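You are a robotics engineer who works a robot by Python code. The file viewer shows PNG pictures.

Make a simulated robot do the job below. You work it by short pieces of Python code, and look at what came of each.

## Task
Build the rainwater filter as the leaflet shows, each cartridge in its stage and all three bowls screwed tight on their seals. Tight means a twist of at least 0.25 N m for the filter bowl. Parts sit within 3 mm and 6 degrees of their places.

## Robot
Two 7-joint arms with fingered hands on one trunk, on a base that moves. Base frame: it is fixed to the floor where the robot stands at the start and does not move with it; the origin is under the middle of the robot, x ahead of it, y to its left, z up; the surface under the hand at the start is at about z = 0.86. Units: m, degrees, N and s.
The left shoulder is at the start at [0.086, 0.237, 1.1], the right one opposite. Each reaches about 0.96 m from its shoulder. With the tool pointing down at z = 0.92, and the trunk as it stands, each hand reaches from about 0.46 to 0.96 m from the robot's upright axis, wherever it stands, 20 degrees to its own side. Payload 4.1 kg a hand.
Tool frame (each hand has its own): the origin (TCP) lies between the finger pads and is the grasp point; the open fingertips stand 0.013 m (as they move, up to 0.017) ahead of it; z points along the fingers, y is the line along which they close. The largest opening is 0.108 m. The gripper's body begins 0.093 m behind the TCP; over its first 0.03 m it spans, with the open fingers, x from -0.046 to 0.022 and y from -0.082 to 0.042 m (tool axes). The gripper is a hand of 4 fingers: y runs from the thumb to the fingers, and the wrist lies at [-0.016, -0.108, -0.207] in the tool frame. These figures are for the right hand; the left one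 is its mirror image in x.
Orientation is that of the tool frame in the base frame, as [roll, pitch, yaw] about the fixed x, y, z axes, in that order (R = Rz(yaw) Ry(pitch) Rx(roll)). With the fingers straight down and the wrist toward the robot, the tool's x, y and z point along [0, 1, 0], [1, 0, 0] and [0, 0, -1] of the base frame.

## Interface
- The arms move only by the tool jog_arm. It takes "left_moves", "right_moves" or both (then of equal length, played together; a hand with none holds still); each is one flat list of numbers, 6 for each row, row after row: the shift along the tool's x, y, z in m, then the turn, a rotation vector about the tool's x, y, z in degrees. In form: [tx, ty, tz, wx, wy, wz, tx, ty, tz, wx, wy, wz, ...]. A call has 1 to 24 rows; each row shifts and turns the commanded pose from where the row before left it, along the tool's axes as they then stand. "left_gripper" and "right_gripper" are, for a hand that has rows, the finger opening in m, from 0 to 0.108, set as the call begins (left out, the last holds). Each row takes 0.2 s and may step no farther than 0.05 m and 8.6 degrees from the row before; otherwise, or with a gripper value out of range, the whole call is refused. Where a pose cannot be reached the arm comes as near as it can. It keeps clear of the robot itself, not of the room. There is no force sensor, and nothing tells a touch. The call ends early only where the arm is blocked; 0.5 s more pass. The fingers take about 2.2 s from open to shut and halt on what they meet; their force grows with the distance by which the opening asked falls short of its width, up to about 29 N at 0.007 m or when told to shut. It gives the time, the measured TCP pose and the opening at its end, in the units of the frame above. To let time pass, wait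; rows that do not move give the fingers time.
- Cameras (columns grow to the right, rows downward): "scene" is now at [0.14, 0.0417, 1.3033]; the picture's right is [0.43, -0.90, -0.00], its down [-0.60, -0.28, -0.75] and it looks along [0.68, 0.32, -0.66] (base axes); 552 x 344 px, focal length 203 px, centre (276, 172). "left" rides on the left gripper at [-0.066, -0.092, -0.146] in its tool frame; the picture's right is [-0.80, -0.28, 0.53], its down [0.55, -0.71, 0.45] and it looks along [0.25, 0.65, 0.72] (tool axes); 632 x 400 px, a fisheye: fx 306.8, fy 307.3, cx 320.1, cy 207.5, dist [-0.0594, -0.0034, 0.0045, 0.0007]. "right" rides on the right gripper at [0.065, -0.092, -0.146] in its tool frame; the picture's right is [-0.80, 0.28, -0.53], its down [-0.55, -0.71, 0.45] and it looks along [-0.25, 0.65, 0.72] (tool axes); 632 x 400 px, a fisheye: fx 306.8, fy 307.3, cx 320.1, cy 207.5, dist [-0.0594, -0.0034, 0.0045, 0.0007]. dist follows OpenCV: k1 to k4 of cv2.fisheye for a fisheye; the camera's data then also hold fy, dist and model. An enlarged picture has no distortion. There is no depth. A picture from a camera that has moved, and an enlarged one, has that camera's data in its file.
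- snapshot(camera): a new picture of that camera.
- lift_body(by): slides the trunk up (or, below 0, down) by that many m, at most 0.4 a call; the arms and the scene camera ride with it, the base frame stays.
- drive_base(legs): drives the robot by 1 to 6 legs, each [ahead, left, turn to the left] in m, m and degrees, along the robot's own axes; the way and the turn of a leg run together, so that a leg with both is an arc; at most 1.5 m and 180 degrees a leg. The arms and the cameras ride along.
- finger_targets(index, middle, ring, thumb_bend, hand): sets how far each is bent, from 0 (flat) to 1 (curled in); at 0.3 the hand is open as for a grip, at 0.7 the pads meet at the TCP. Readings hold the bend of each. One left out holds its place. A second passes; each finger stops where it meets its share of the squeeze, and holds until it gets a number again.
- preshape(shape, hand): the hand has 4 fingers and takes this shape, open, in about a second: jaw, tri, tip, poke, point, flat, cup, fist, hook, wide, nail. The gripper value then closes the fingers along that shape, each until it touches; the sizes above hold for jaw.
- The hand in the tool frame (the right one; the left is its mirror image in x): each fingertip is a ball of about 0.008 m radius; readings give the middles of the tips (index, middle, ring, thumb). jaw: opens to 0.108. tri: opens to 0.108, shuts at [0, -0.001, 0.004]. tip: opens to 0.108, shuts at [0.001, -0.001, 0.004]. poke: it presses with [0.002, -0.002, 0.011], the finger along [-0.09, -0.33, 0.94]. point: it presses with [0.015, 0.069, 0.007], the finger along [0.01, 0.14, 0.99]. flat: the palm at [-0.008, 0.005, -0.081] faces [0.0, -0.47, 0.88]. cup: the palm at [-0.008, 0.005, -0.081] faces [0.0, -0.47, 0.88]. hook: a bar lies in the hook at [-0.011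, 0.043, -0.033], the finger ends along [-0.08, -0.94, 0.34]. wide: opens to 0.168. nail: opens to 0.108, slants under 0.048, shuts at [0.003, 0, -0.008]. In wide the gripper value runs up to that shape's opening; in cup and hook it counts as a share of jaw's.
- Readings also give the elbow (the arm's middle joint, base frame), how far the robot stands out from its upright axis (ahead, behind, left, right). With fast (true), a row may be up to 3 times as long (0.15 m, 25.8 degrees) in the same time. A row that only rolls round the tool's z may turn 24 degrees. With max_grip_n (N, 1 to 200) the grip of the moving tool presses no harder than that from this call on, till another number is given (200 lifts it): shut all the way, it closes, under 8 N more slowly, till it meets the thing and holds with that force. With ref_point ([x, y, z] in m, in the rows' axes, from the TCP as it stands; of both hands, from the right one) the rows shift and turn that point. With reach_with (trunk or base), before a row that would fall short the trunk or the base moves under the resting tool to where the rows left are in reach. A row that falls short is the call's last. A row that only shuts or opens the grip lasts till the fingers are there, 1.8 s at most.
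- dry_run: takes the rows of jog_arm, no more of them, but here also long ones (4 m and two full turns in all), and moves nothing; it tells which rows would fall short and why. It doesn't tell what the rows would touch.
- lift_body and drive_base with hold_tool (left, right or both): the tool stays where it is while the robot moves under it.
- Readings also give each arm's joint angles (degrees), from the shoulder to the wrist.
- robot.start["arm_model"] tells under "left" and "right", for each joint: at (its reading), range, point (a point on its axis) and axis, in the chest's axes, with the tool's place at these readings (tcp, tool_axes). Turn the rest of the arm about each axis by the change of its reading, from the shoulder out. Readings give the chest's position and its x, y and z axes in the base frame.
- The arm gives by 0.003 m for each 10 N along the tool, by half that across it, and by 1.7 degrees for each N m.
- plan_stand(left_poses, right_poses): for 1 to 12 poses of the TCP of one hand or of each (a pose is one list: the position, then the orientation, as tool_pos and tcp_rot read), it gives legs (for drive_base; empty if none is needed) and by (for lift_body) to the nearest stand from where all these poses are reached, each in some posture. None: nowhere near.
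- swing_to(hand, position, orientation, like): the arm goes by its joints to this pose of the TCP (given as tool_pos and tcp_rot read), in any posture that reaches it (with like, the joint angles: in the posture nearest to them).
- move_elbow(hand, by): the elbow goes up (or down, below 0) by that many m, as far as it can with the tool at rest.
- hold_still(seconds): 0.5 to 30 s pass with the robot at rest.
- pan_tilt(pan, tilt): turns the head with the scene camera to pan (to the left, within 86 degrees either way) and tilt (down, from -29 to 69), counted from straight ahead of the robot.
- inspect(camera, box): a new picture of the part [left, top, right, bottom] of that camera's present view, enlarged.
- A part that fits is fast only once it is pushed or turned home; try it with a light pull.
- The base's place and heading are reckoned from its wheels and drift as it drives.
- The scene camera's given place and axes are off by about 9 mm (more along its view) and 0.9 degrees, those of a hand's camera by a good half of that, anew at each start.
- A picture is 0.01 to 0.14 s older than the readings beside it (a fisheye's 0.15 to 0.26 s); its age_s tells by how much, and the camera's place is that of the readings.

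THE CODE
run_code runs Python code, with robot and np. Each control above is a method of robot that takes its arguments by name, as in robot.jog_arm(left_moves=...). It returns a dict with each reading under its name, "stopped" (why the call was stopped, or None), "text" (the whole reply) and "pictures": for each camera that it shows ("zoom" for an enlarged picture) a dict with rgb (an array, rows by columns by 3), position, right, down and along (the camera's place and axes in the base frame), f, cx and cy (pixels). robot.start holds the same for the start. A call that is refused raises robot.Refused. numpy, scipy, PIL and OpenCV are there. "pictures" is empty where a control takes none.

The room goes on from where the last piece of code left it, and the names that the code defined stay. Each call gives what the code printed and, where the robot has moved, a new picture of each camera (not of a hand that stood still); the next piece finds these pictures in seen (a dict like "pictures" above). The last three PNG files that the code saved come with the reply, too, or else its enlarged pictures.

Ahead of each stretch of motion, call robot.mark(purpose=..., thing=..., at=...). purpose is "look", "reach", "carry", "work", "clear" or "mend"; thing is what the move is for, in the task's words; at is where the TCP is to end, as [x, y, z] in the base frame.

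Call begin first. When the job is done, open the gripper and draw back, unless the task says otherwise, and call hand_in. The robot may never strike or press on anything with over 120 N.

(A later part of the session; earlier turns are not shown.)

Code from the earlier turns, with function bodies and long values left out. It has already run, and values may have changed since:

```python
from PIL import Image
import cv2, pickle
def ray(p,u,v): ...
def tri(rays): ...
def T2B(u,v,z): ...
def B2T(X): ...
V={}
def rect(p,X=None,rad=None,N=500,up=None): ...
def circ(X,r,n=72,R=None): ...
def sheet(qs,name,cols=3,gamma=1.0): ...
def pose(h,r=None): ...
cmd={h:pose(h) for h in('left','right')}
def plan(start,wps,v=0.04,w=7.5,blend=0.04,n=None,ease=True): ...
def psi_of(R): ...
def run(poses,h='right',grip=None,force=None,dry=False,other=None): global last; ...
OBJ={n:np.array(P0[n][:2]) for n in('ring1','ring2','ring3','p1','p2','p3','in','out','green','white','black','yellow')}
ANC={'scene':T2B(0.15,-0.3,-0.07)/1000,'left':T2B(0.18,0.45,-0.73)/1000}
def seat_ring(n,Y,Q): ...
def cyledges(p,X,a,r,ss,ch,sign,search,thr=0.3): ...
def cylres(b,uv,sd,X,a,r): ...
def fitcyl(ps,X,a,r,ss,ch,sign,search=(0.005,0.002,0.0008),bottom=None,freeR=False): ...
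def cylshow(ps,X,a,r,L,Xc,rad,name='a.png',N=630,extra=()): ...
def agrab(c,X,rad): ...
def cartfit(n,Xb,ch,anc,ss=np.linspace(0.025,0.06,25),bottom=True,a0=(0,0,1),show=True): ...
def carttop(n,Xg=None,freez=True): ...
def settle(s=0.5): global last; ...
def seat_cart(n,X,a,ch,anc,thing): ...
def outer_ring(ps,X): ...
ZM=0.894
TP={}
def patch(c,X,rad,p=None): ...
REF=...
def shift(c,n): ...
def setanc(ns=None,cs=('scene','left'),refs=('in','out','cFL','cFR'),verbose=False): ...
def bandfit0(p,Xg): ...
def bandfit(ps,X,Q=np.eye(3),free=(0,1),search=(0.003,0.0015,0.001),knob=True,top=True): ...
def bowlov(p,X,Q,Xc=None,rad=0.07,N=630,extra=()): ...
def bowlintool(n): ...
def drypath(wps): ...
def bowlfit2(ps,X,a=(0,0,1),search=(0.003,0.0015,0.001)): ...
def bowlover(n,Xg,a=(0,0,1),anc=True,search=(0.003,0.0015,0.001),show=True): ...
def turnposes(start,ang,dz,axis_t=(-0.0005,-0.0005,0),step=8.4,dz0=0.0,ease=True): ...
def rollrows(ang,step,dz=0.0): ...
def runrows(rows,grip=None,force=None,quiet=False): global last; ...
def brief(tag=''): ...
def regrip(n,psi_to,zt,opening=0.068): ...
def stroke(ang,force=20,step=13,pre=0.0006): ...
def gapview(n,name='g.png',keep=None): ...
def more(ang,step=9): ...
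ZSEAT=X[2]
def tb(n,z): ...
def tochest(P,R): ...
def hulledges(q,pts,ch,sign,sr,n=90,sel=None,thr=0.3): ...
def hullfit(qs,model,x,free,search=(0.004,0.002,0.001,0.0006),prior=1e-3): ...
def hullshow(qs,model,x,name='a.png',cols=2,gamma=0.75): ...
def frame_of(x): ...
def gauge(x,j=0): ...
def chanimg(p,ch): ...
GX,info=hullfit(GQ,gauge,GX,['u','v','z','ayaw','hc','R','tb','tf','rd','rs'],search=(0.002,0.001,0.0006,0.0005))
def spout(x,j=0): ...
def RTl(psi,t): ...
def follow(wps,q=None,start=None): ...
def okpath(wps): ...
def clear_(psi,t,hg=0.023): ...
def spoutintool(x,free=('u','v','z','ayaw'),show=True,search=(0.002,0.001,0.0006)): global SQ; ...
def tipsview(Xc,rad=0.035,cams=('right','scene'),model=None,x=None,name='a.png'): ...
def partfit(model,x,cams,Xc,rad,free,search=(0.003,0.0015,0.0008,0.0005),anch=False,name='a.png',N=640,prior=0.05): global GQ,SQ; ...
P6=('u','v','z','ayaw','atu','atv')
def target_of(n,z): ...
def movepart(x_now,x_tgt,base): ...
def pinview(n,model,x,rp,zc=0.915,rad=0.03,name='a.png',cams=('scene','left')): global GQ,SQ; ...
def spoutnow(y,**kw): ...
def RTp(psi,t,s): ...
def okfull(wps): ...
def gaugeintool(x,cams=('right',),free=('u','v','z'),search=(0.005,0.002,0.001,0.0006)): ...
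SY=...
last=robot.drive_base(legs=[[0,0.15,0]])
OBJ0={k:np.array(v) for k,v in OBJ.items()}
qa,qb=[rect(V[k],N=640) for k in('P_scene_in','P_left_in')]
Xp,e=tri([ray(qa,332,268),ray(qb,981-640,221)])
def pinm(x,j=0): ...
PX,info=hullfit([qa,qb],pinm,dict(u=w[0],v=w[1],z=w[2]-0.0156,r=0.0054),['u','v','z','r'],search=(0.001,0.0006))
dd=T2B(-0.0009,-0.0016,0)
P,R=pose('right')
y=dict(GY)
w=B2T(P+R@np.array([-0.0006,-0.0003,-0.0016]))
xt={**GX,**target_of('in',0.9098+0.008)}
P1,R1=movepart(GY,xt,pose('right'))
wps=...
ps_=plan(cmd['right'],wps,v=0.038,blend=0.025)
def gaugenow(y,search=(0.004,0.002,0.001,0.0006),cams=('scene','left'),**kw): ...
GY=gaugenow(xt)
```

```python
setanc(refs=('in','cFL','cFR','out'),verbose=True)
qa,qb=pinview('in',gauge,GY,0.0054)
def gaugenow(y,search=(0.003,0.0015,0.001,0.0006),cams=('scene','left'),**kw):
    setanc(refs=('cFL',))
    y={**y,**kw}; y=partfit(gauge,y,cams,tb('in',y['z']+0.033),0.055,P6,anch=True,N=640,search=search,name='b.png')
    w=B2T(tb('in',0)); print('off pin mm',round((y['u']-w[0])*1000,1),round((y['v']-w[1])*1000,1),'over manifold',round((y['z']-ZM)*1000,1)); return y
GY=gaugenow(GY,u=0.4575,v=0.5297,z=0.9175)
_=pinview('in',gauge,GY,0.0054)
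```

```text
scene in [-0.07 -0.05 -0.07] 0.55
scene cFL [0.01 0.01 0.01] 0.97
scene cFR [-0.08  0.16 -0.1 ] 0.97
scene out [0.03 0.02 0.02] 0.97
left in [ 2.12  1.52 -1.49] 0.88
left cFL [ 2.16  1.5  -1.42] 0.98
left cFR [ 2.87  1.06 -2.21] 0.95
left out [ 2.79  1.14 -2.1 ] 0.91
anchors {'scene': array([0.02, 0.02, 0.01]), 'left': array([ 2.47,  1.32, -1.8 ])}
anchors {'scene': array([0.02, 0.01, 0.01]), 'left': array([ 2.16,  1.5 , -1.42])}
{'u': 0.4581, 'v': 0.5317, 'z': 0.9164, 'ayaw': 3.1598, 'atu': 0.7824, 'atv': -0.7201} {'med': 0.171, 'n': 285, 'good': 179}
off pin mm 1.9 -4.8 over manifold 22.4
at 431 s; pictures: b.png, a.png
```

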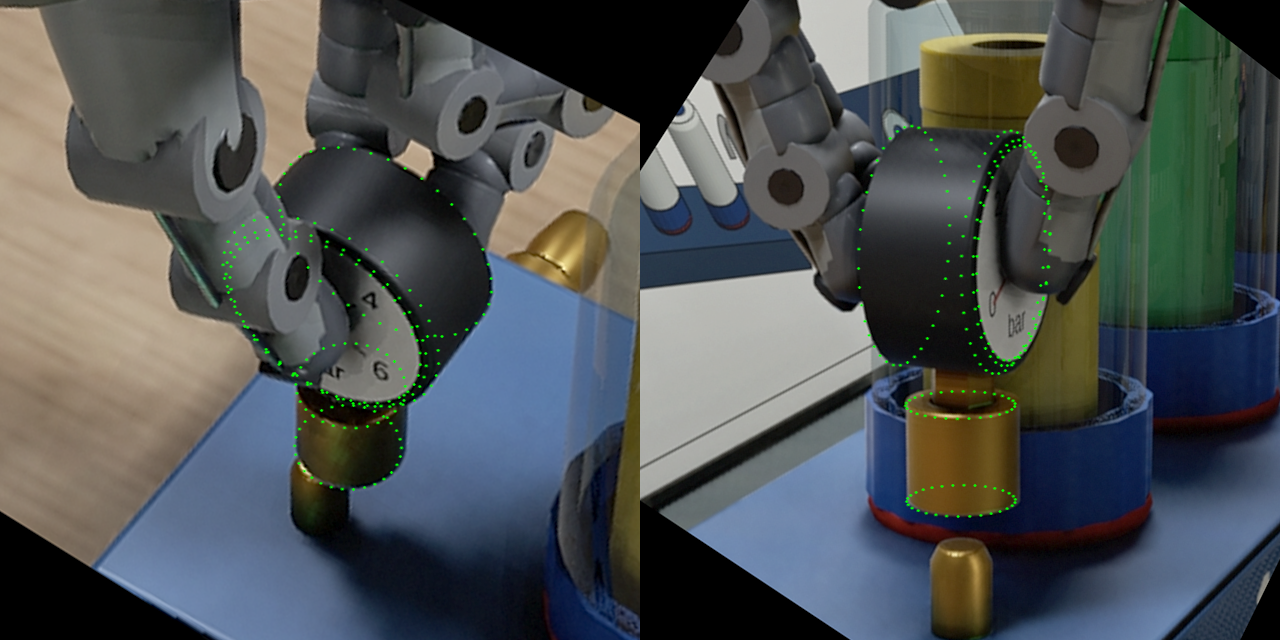

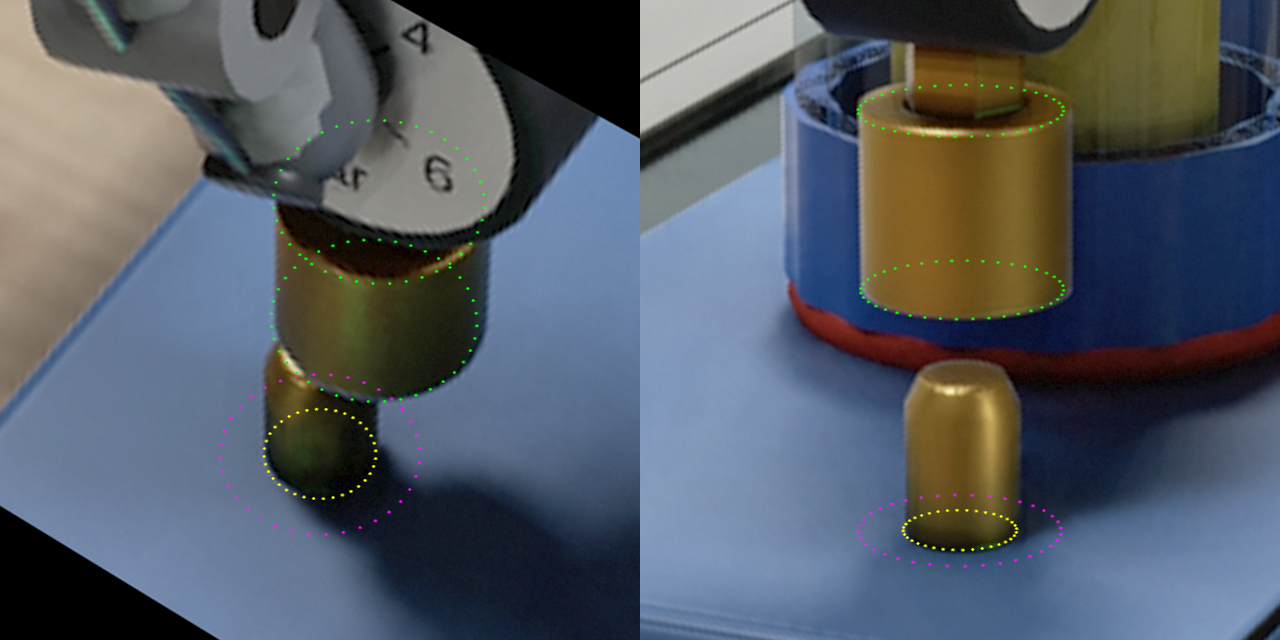

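```python
qa,qb=_
A_=np.array([B2T(qa['right'])[:2],B2T(qb['right'])[:2]]); print(A_, 'offset u,v mm',np.linalg.solve(A_,[5.6,0.33]))
GY['rs']=0.0099; GX['rs']=0.0099
for cams in(('left',),('scene',),('right',),('left','scene')):
    y=dict(GY)
    if cams==('right',):
        P,R=pose('right'); w=B2T(P+R@np.array([-0.0006,-0.0003,-0.0005])); y.update(u=w[0],v=w[1],z=w[2]-0.051)
    y=partfit(gauge,y,cams,tb('in',0.95),0.05,P6,anch=True,search=(0.002,0.001,0.0005,0.0004),name='b.png',prior=0.1)
# manifold's line: bowls' knobs / front edge
```

```text
[[ 0.554  -0.8325]
 [-0.9118 -0.4107]] offset u,v mm [ 2.0527 -5.3607]
{'u': 0.4582, 'v': 0.5306, 'z': 0.9159, 'ayaw': 2.0616, 'atu': 0.8096, 'atv': -0.9335} {'med': 0.044, 'n': 149, 'good': 141}
{'u': 0.4602, 'v': 0.5327, 'z': 0.9148, 'ayaw': 1.9704, 'atu': 0.2659, 'atv': -1.2565} {'med': 0.088, 'n': 132, 'good': 124}
{'u': 0.4597, 'v': 0.5327, 'z': 0.9171, 'ayaw': 1.3724, 'atu': 0.0734, 'atv': 0.3505} {'med': 0.077, 'n': 118, 'good': 113}
{'u': 0.4578, 'v': 0.5316, 'z': 0.9163, 'ayaw': 3.0034, 'atu': 1.1548, 'atv': -0.7398} {'med': 0.14, 'n': 258, 'good': 226}
at 431 s; pictures: b.png
```

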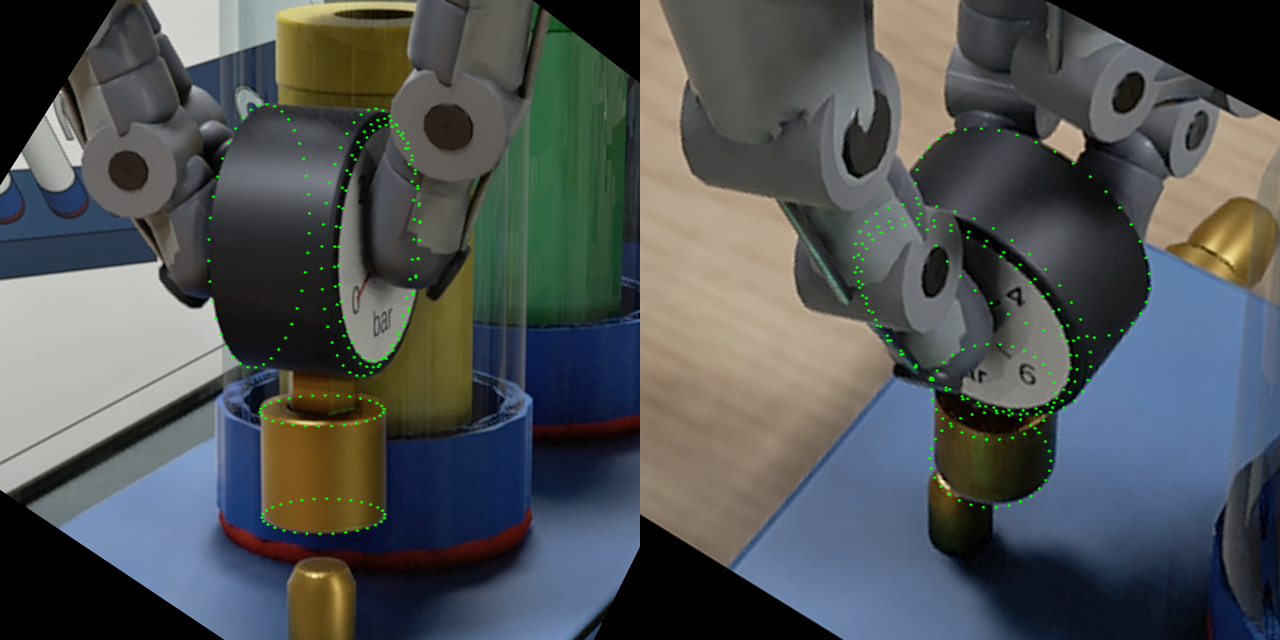

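```python
w=B2T(tb('in',0)); GY.update(u=w[0]+0.00205,v=w[1]-0.00536,z=0.9163,ayaw=2.0,atu=0.6,atv=-0.7)
xt={**GX,**target_of('in',0.9120)}
P1,R1=movepart(GY,xt,cmd['right'])
run(plan(cmd['right'],[(P1+[0,0,0.002],R1),(P1,R1)],v=0.004,blend=0.001,n=3)); settle()
GY=gaugenow(xt)
qa,qb=pinview('in',gauge,GY,0.0054)
```

```text
right T [0.4594 0.5413 0.9633] psi -2.53 meas-cmd mm [2.87 0.1  0.84] deg [0.03 0.05 0.33] w 0.0142 stop None t 432.3
   q [122.3, 4.0, -94.1, 90.5, -96.5, 81.5, -68.6] bend [0.65, 0.65, 1.0, 0.64] tips [[0.0105, 0.0136, 0.0057], [-0.0097, 0.0149, 0.0035], [-0.0274, -0.0051, -0.0711], [0.0001, -0.0163, 0.0034]]
anchors {'scene': array([0.  , 0.19, 0.09]), 'left': array([ 2.22,  1.48, -1.33])}
{'u': 0.4569, 'v': 0.5383, 'z': 0.9115, 'ayaw': 1.8175, 'atu': 0.6022, 'atv': 0.2401} {'med': 0.133, 'n': 260, 'good': 172}
off pin mm 0.7 1.8 over manifold 17.5
at 433 s; pictures: scene, right, b.png, a.png
```

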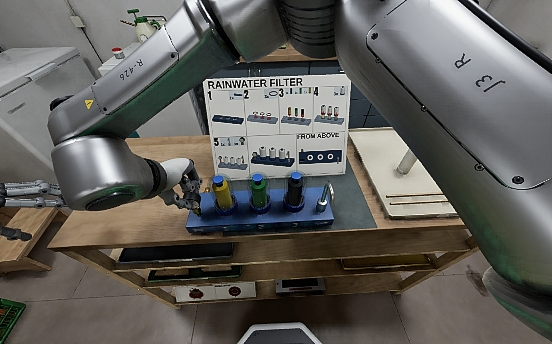

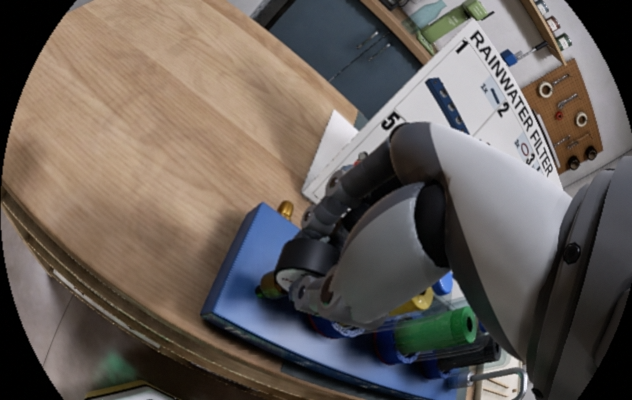

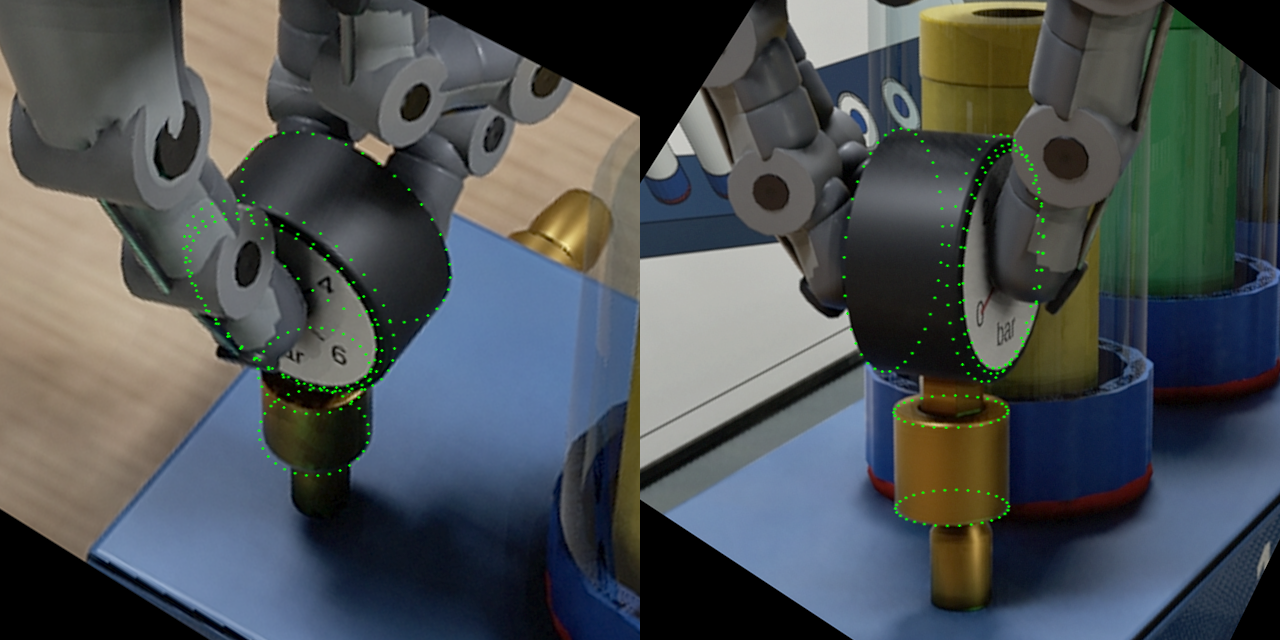

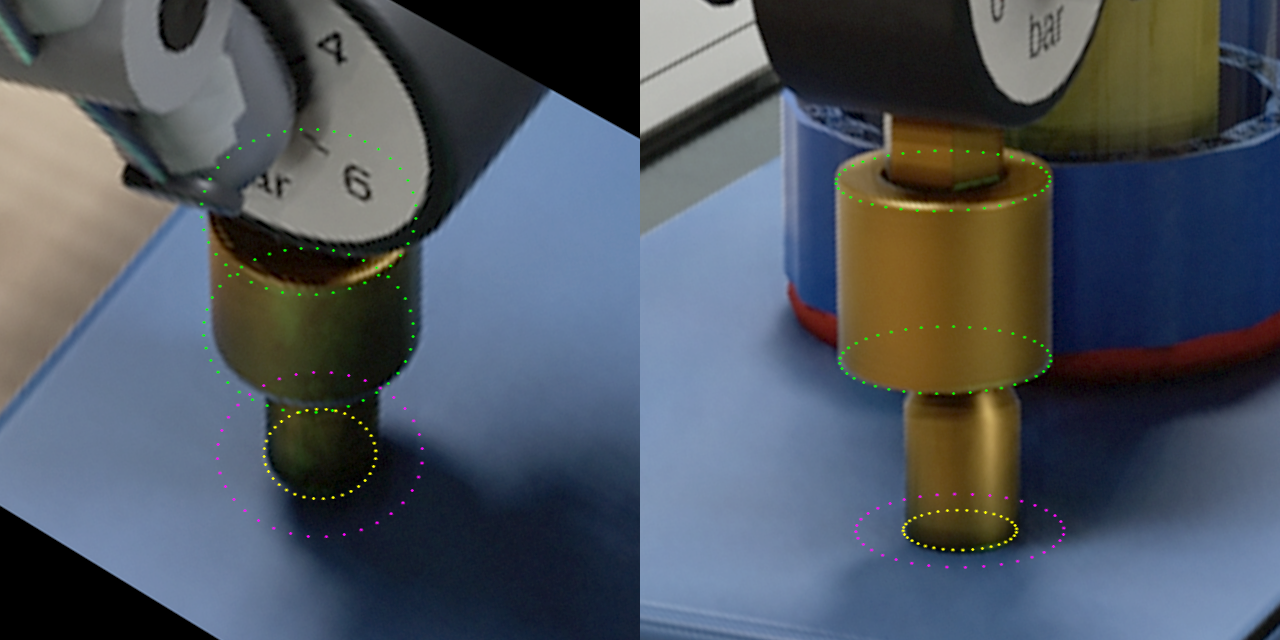

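```python
GY.update(u=w[0]+0.0007,v=w[1]+0.0013,ayaw=1.3,atu=0.3,atv=0.)
xt={**GX,**target_of('in',GY['z'])}
P1,R1=movepart(GY,xt,cmd['right'])
run([(P1-[0,0,0.0004],R1),(P1-[0,0,0.0015],R1),(P1-[0,0,0.0035],R1),(P1-[0,0,0.0055],R1)]); settle()
GY=gaugenow(xt,z=0.9065)
qa,qb=pinview('in',gauge,GY,0.0054)
```

```text
right T [0.4563 0.5406 0.9584] psi -3.27 meas-cmd mm [0.69 0.76 1.44] deg [-0.09 -0.04  0.16] w 0.015 stop None t 434.1
   q [122.2, 3.2, -94.5, 90.5, -96.7, 81.9, -67.1] bend [0.65, 0.65, 1.0, 0.64] tips [[0.0093, 0.0143, 0.0042], [-0.0094, 0.0156, 0.0043], [-0.0274, -0.0051, -0.0711], [0.0001, -0.0163, 0.0034]]
anchors {'scene': array([0.02, 0.17, 0.1 ]), 'left': array([ 2.16,  1.51, -1.43])}
{'u': 0.4559, 'v': 0.5374, 'z': 0.9062, 'ayaw': -0.1629, 'atu': -0.7449, 'atv': 0.4555} {'med': 0.157, 'n': 253, 'good': 164}
off pin mm -0.3 0.9 over manifold 12.2
at 435 s; pictures: scene, right, b.png, a.png
```

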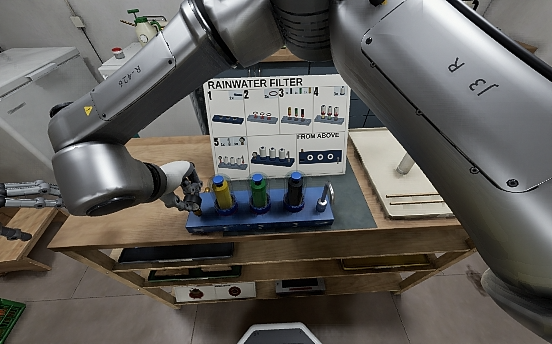

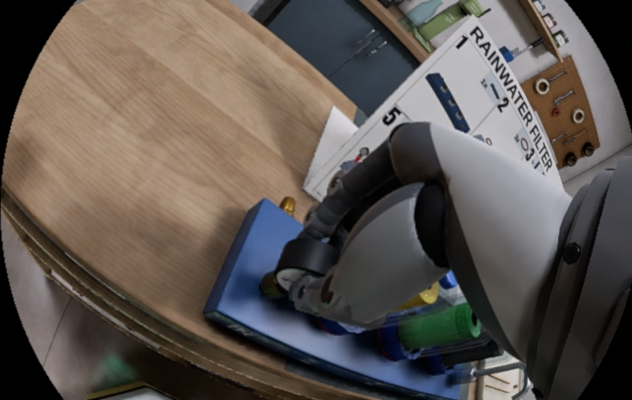

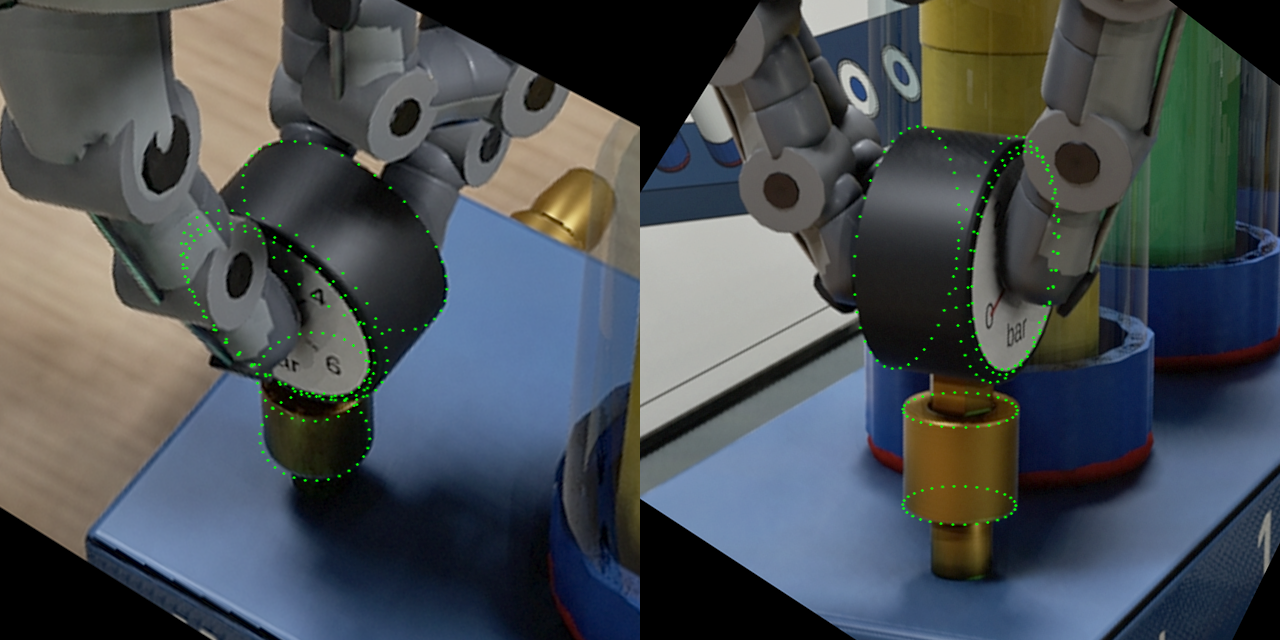

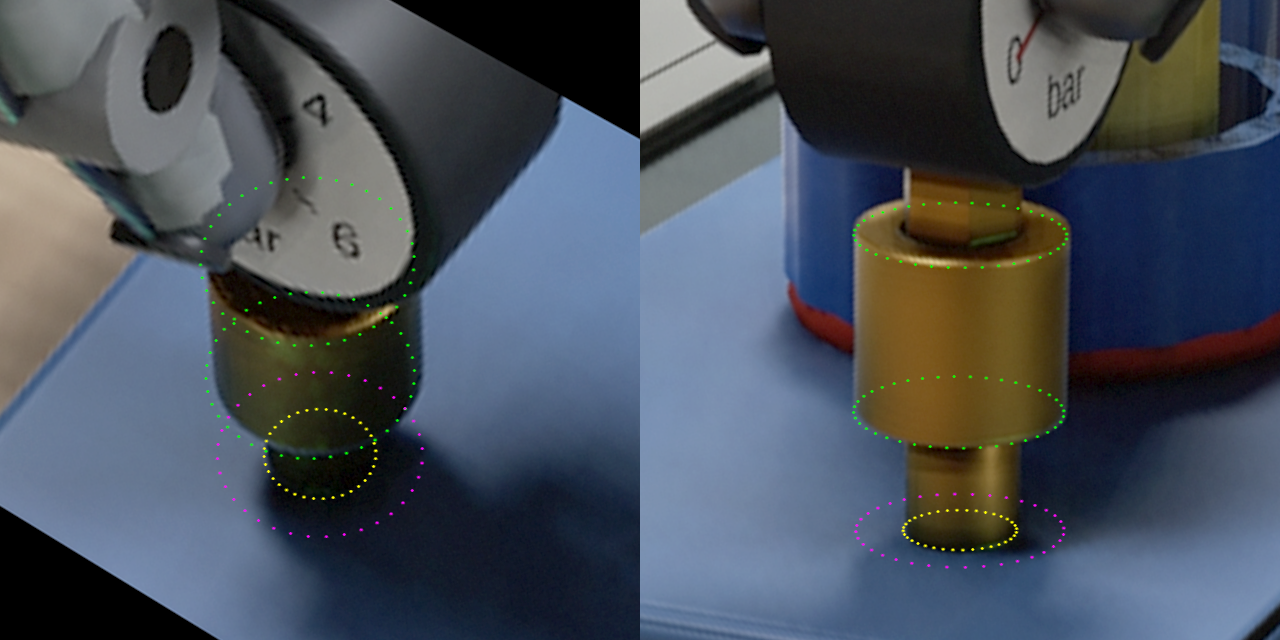

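```python
xt=dict(GY); xt.update(v=GY['v']-0.0004,ayaw=0.5,atu=-0.1,atv=0.1)
P1,R1=movepart(GY,xt,cmd['right'])
robot.mark(purpose='work',thing='gauge',at=[float(x) for x in P1-[0,0,0.0125]])
run([(P1-[0,0,dz],R1) for dz in(0.002,0.005,0.008,0.011,0.013,0.0147,0.0162)]); settle(); print(last['right_fingertips'],last['right_grip_width'])
GY=gaugenow(xt,z=0.894)
qa,qb=pinview('in',gauge,GY,0.0054)
```

```text
right T [0.4575 0.5394 0.9443] psi -2.92 meas-cmd mm [1.28 0.19 3.53] deg [-0.03 -0.42 -0.15] w 0.0144 stop None t 436.5
   q [121.0, 2.9, -95.3, 91.0, -98.0, 80.6, -66.3] bend [0.65, 0.65, 1.0, 0.64] tips [[0.0103, 0.0138, 0.0041], [-0.0087, 0.0148, 0.0037], [-0.0274, -0.0051, -0.0711], [0.0001, -0.0163, 0.0034]]
[[0.0103, 0.0138, 0.0041], [-0.0087, 0.0148, 0.0037], [-0.0274, -0.0051, -0.0711], [0.0001, -0.0163, 0.0034]] 0.0144
anchors {'scene': array([0.09, 0.08, 0.09]), 'left': array([ 2.17,  1.47, -1.33])}
{'u': 0.4565, 'v': 0.5354, 'z': 0.8939, 'ayaw': 1.0468, 'atu': -0.2191, 'atv': 1.3834} {'med': 0.129, 'n': 267, 'good': 185}
off pin mm 0.3 -1.1 over manifold -0.1
at 437 s; pictures: scene, right, b.png, a.png
```

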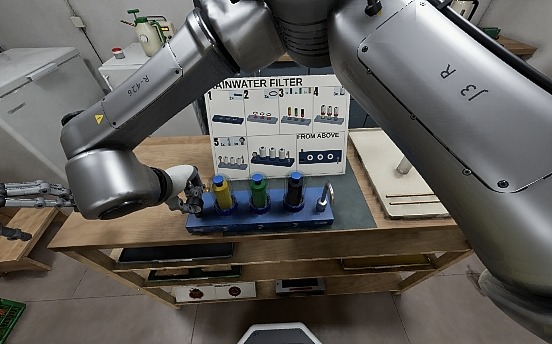

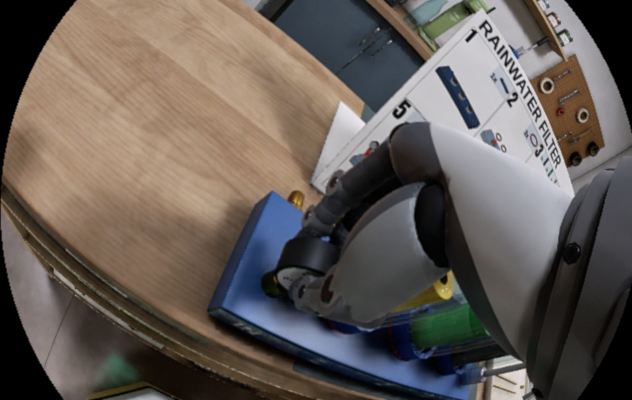

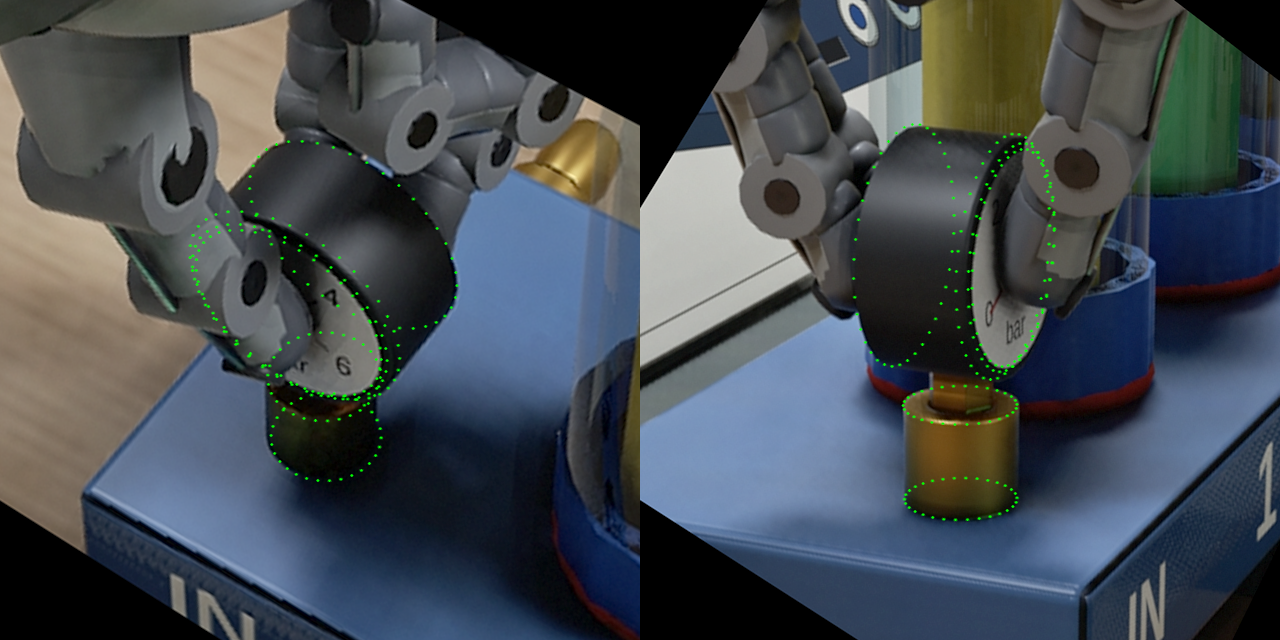

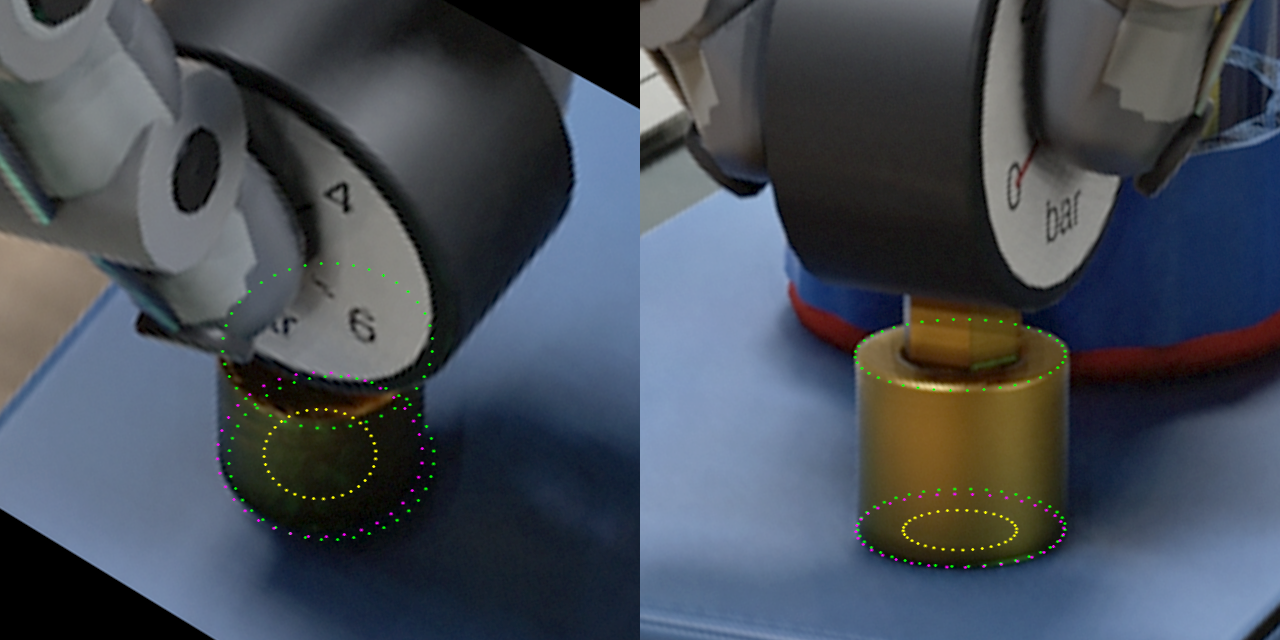

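```python
P,R=cmd['right']; qb0=qb
run([(P+[0,0,0.002],R),(P+[0,0,0.0045],R),(P+[0,0,0.007],R)],grip=0.0,force=7); settle(); print(last['right_fingertips'],last['right_grip_width'])
GY=gaugenow(GY,z=0.8945,v=w[1],atv=0.)
qa,qb=pinview('in',gauge,GY,0.0054)
```

```text
right T [0.4565 0.5396 0.9464] psi -2.73 meas-cmd mm [ 0.31  0.41 -1.37] deg [-0.12 -0.31  0.04] w 0.015 stop None t 438.1
   q [121.1, 3.0, -95.2, 90.8, -97.7, 80.8, -66.7] bend [0.64, 0.64, 1.0, 0.64] tips [[0.0103, 0.0138, 0.0041], [-0.0099, 0.0158, 0.0045], [-0.0274, -0.0051, -0.0711], [0.0007, -0.0175, 0.0026]]
[[0.0103, 0.0138, 0.0041], [-0.009, 0.0168, 0.0043], [-0.0274, -0.0051, -0.0711], [0.0007, -0.0175, 0.0026]] 0.0144
anchors {'scene': array([0.03, 0.  , 0.02]), 'left': array([ 2.1 ,  1.45, -1.35])}
{'u': 0.4565, 'v': 0.5356, 'z': 0.894, 'ayaw': 1.0626, 'atu': -0.2204, 'atv': 1.2791} {'med': 0.131, 'n': 267, 'good': 185}
off pin mm 0.3 -1.0 over manifold -0.0
at 439 s; pictures: scene, b.png, a.png
```

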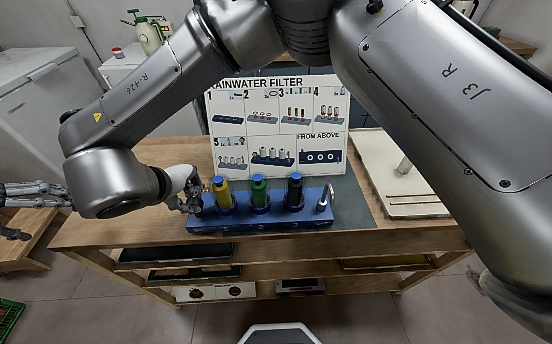

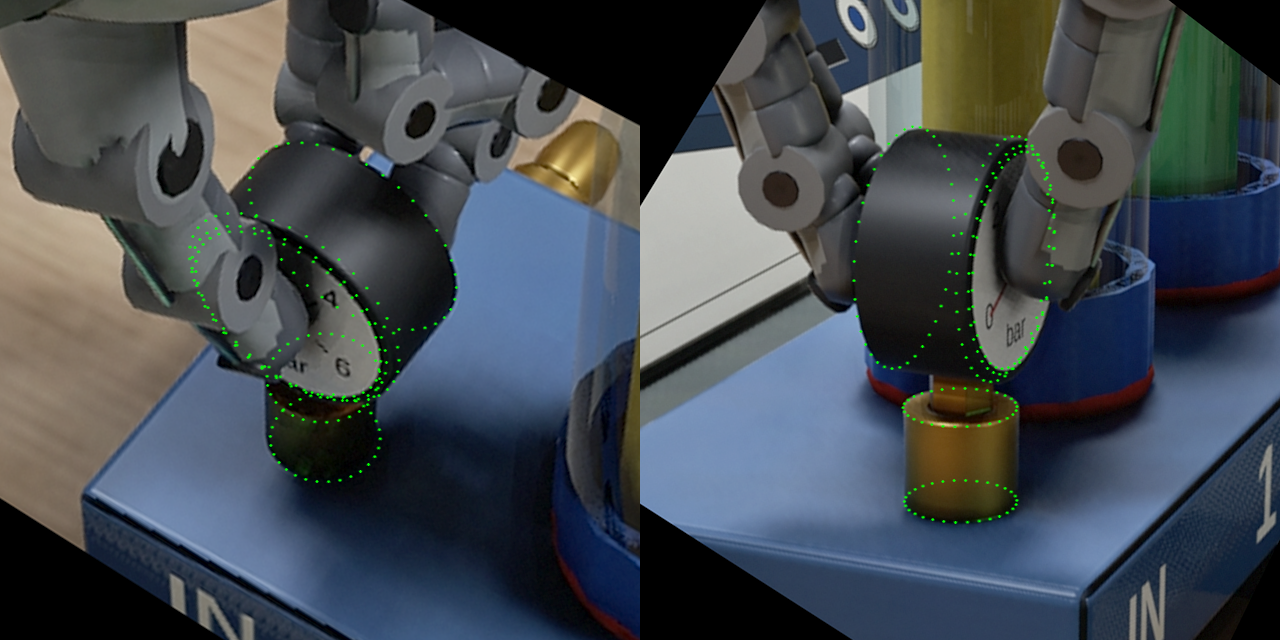

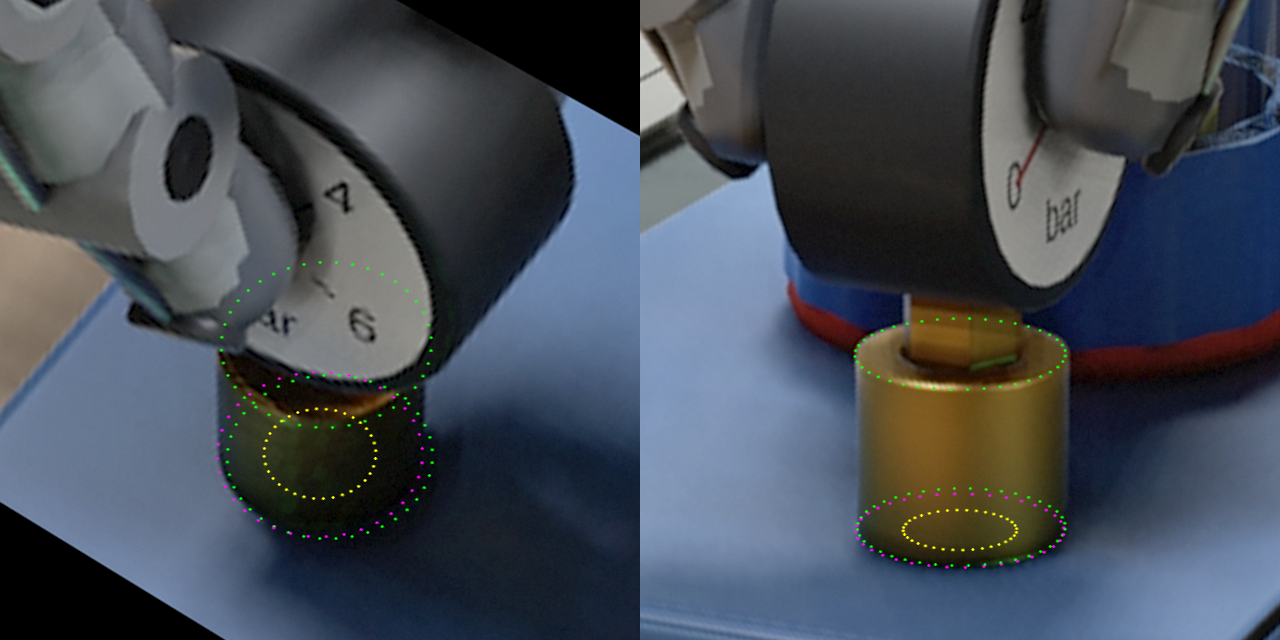

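```python
P,R=cmd['right']
end=T2B(0.42,0.535,1.10)
wps=[(P+[0,0,0.075]+T2B(0,0.008,0),R),(end,R)]
ps_=plan(cmd['right'],wps,v=0.032,blend=0.02)
print(okfull(wps))
robot.mark(purpose='clear',thing='gauge',at=[float(x) for x in end])
run([cmd['right']],grip=0.042,force=200)
run(ps_,grip=0.07); settle()
```

```text
every row is in reach
right T [0.4574 0.5401 0.9483] psi -2.73 meas-cmd mm [1.24 0.92 0.53] deg [-0.12 -0.31  0.04] w 0.0419 stop None t 440.1
   q [121.2, 3.1, -95.1, 90.8, -97.6, 80.8, -66.8] bend [0.54, 0.54, 0.95, 0.55] tips [[0.0093, 0.0288, 0.0037], [-0.0093, 0.0293, 0.0055], [-0.0273, -0.0081, -0.0601], [-0.0022, -0.0291, 0.0032]]
right T [0.4199 0.535  1.0987] psi -2.73 meas-cmd mm [-0.14 -0.02 -1.3 ] deg [-0.12 -0.31  0.04] w 0.0697 stop None t 442.0
   q [132.1, 12.6, -84.4, 92.9, -85.9, 89.1, -74.4] bend [0.44, 0.44, 0.95, 0.44] tips [[0.0092, 0.043, 0.004], [-0.0091, 0.043, 0.0042], [-0.0273, -0.0081, -0.0601], [-0.0049, -0.0428, 0.0029]]
at 442 s; pictures: scene, right
```

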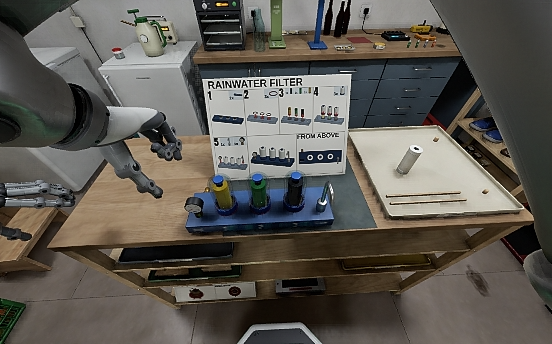

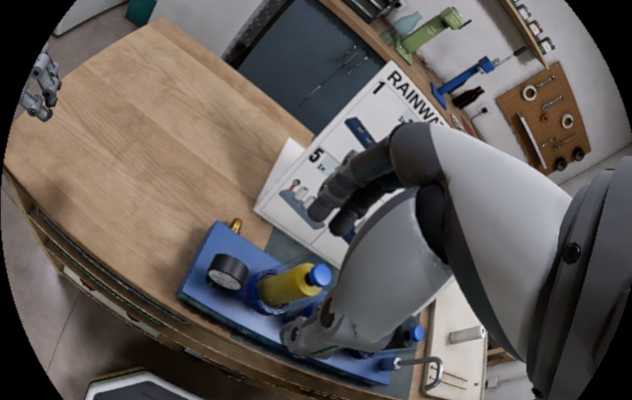

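```python
setanc(refs=('cFL','cFR','out'),verbose=True)
for n in('p1','p2','p3'): bowlover(n,tb(n,ZSEAT),anc=False,show=False)
y=partfit(gauge,GY,('left',),tb('in',0.927),0.05,P6,anch=True,search=(0.002,0.001,0.0005),name='x.png',prior=0.1)
y=partfit(gauge,GY,('scene',),tb('in',0.927),0.05,P6,anch=True,search=(0.002,0.001,0.0005),name='x.png',prior=0.1)
y=dict(SY); w2=B2T(tb('out',0)); y.update(u=w2[0],v=w2[1],ayaw=1.0)
y=partfit(spout,y,('scene','left'),tb('out',0.95)+T2B(-0.015,0,0),0.08,P6,anch=True,N=700,search=(0.002,0.001,0.0006),name='x.png')
z1=robot.inspect(camera='scene',box=[175,160,345,245])['pictures']['zoom']
z2=robot.inspect(camera='scene',box=[200,72,355,182])['pictures']['zoom']
Image.fromarray(cv2.resize(z1['rgb'],None,fx=2,fy=2,interpolation=cv2.INTER_CUBIC)).save('a.png'); Image.fromarray(cv2.resize(z2['rgb'],None,fx=2,fy=2,interpolation=cv2.INTER_CUBIC)).save('b.png')
sheet([rect(agrab('scene',tb(n,0.93),0.06),N=400) for n in('in','p1','p2','p3','out')]+[rect(agrab('left',tb('p1',0.95),0.10),N=400)],'c.png',3,gamma=0.7)
```

```text
scene cFL [ 0.07 -0.02  0.03] 0.96
scene cFR [-0.07  0.16 -0.09] 0.93
scene out [0.03 0.03 0.01] 0.97
left cFL [ 2.07  1.41 -1.3 ] 0.98
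left cFR [ 2.81  1.05 -2.25] 0.94
left out [ 2.71  1.12 -2.07] 0.93
anchors {'scene': array([0.03, 0.03, 0.01]), 'left': array([ 2.71,  1.12, -2.07])}
bowl off axis, over seal mm [0.11 0.42 0.79] lean deg [-0.37 -0.28] 0.261 134
bowl off axis, over seal mm [-0.25 -0.13  0.64] lean deg [0.09 0.13] 0.267 128
bowl off axis, over seal mm [ 0.7  -0.3   0.69] lean deg [-0.87  0.43] 0.197 125
{'u': 0.4559, 'v': 0.535, 'z': 0.8941, 'ayaw': -0.0512, 'atu': -0.1198, 'atv': 0.9531} {'med': 0.041, 'n': 192, 'good': 168}
{'u': 0.4574, 'v': 0.5364, 'z': 0.893, 'ayaw': 0.2972, 'atu': -0.1495, 'atv': 0.8565} {'med': 0.049, 'n': 201, 'good': 173}
{'u': 0.4587, 'v': 0.2177, 'z': 0.8944, 'ayaw': 1.3303, 'atu': 0.2247, 'atv': -0.0476} {'med': 0.084, 'n': 431, 'good': 319}
at 442 s; pictures: a.png, b.png, c.png
```

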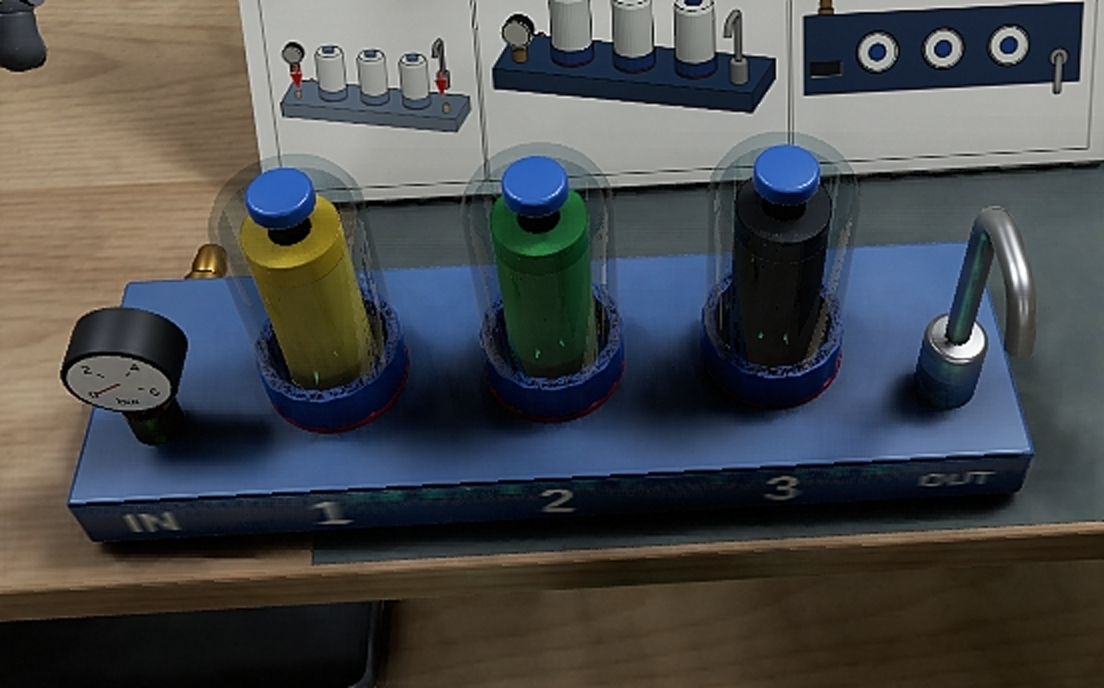

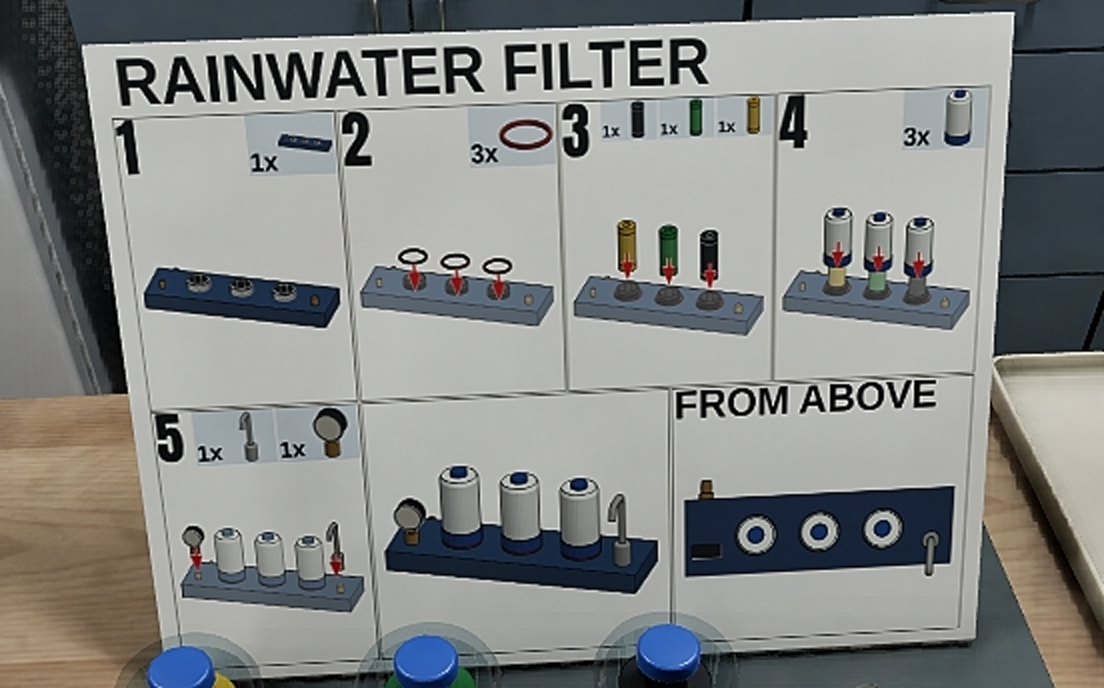

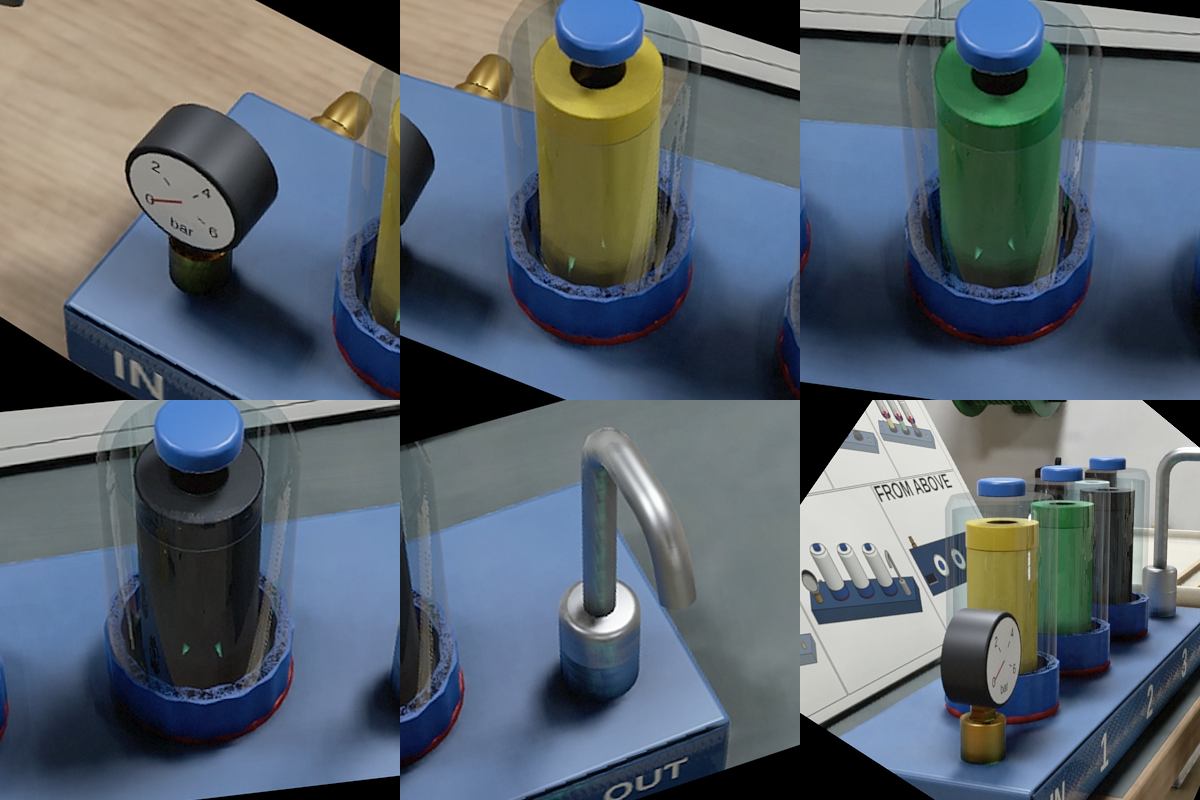

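Request:
hand_in()

```text
Handed in.
```

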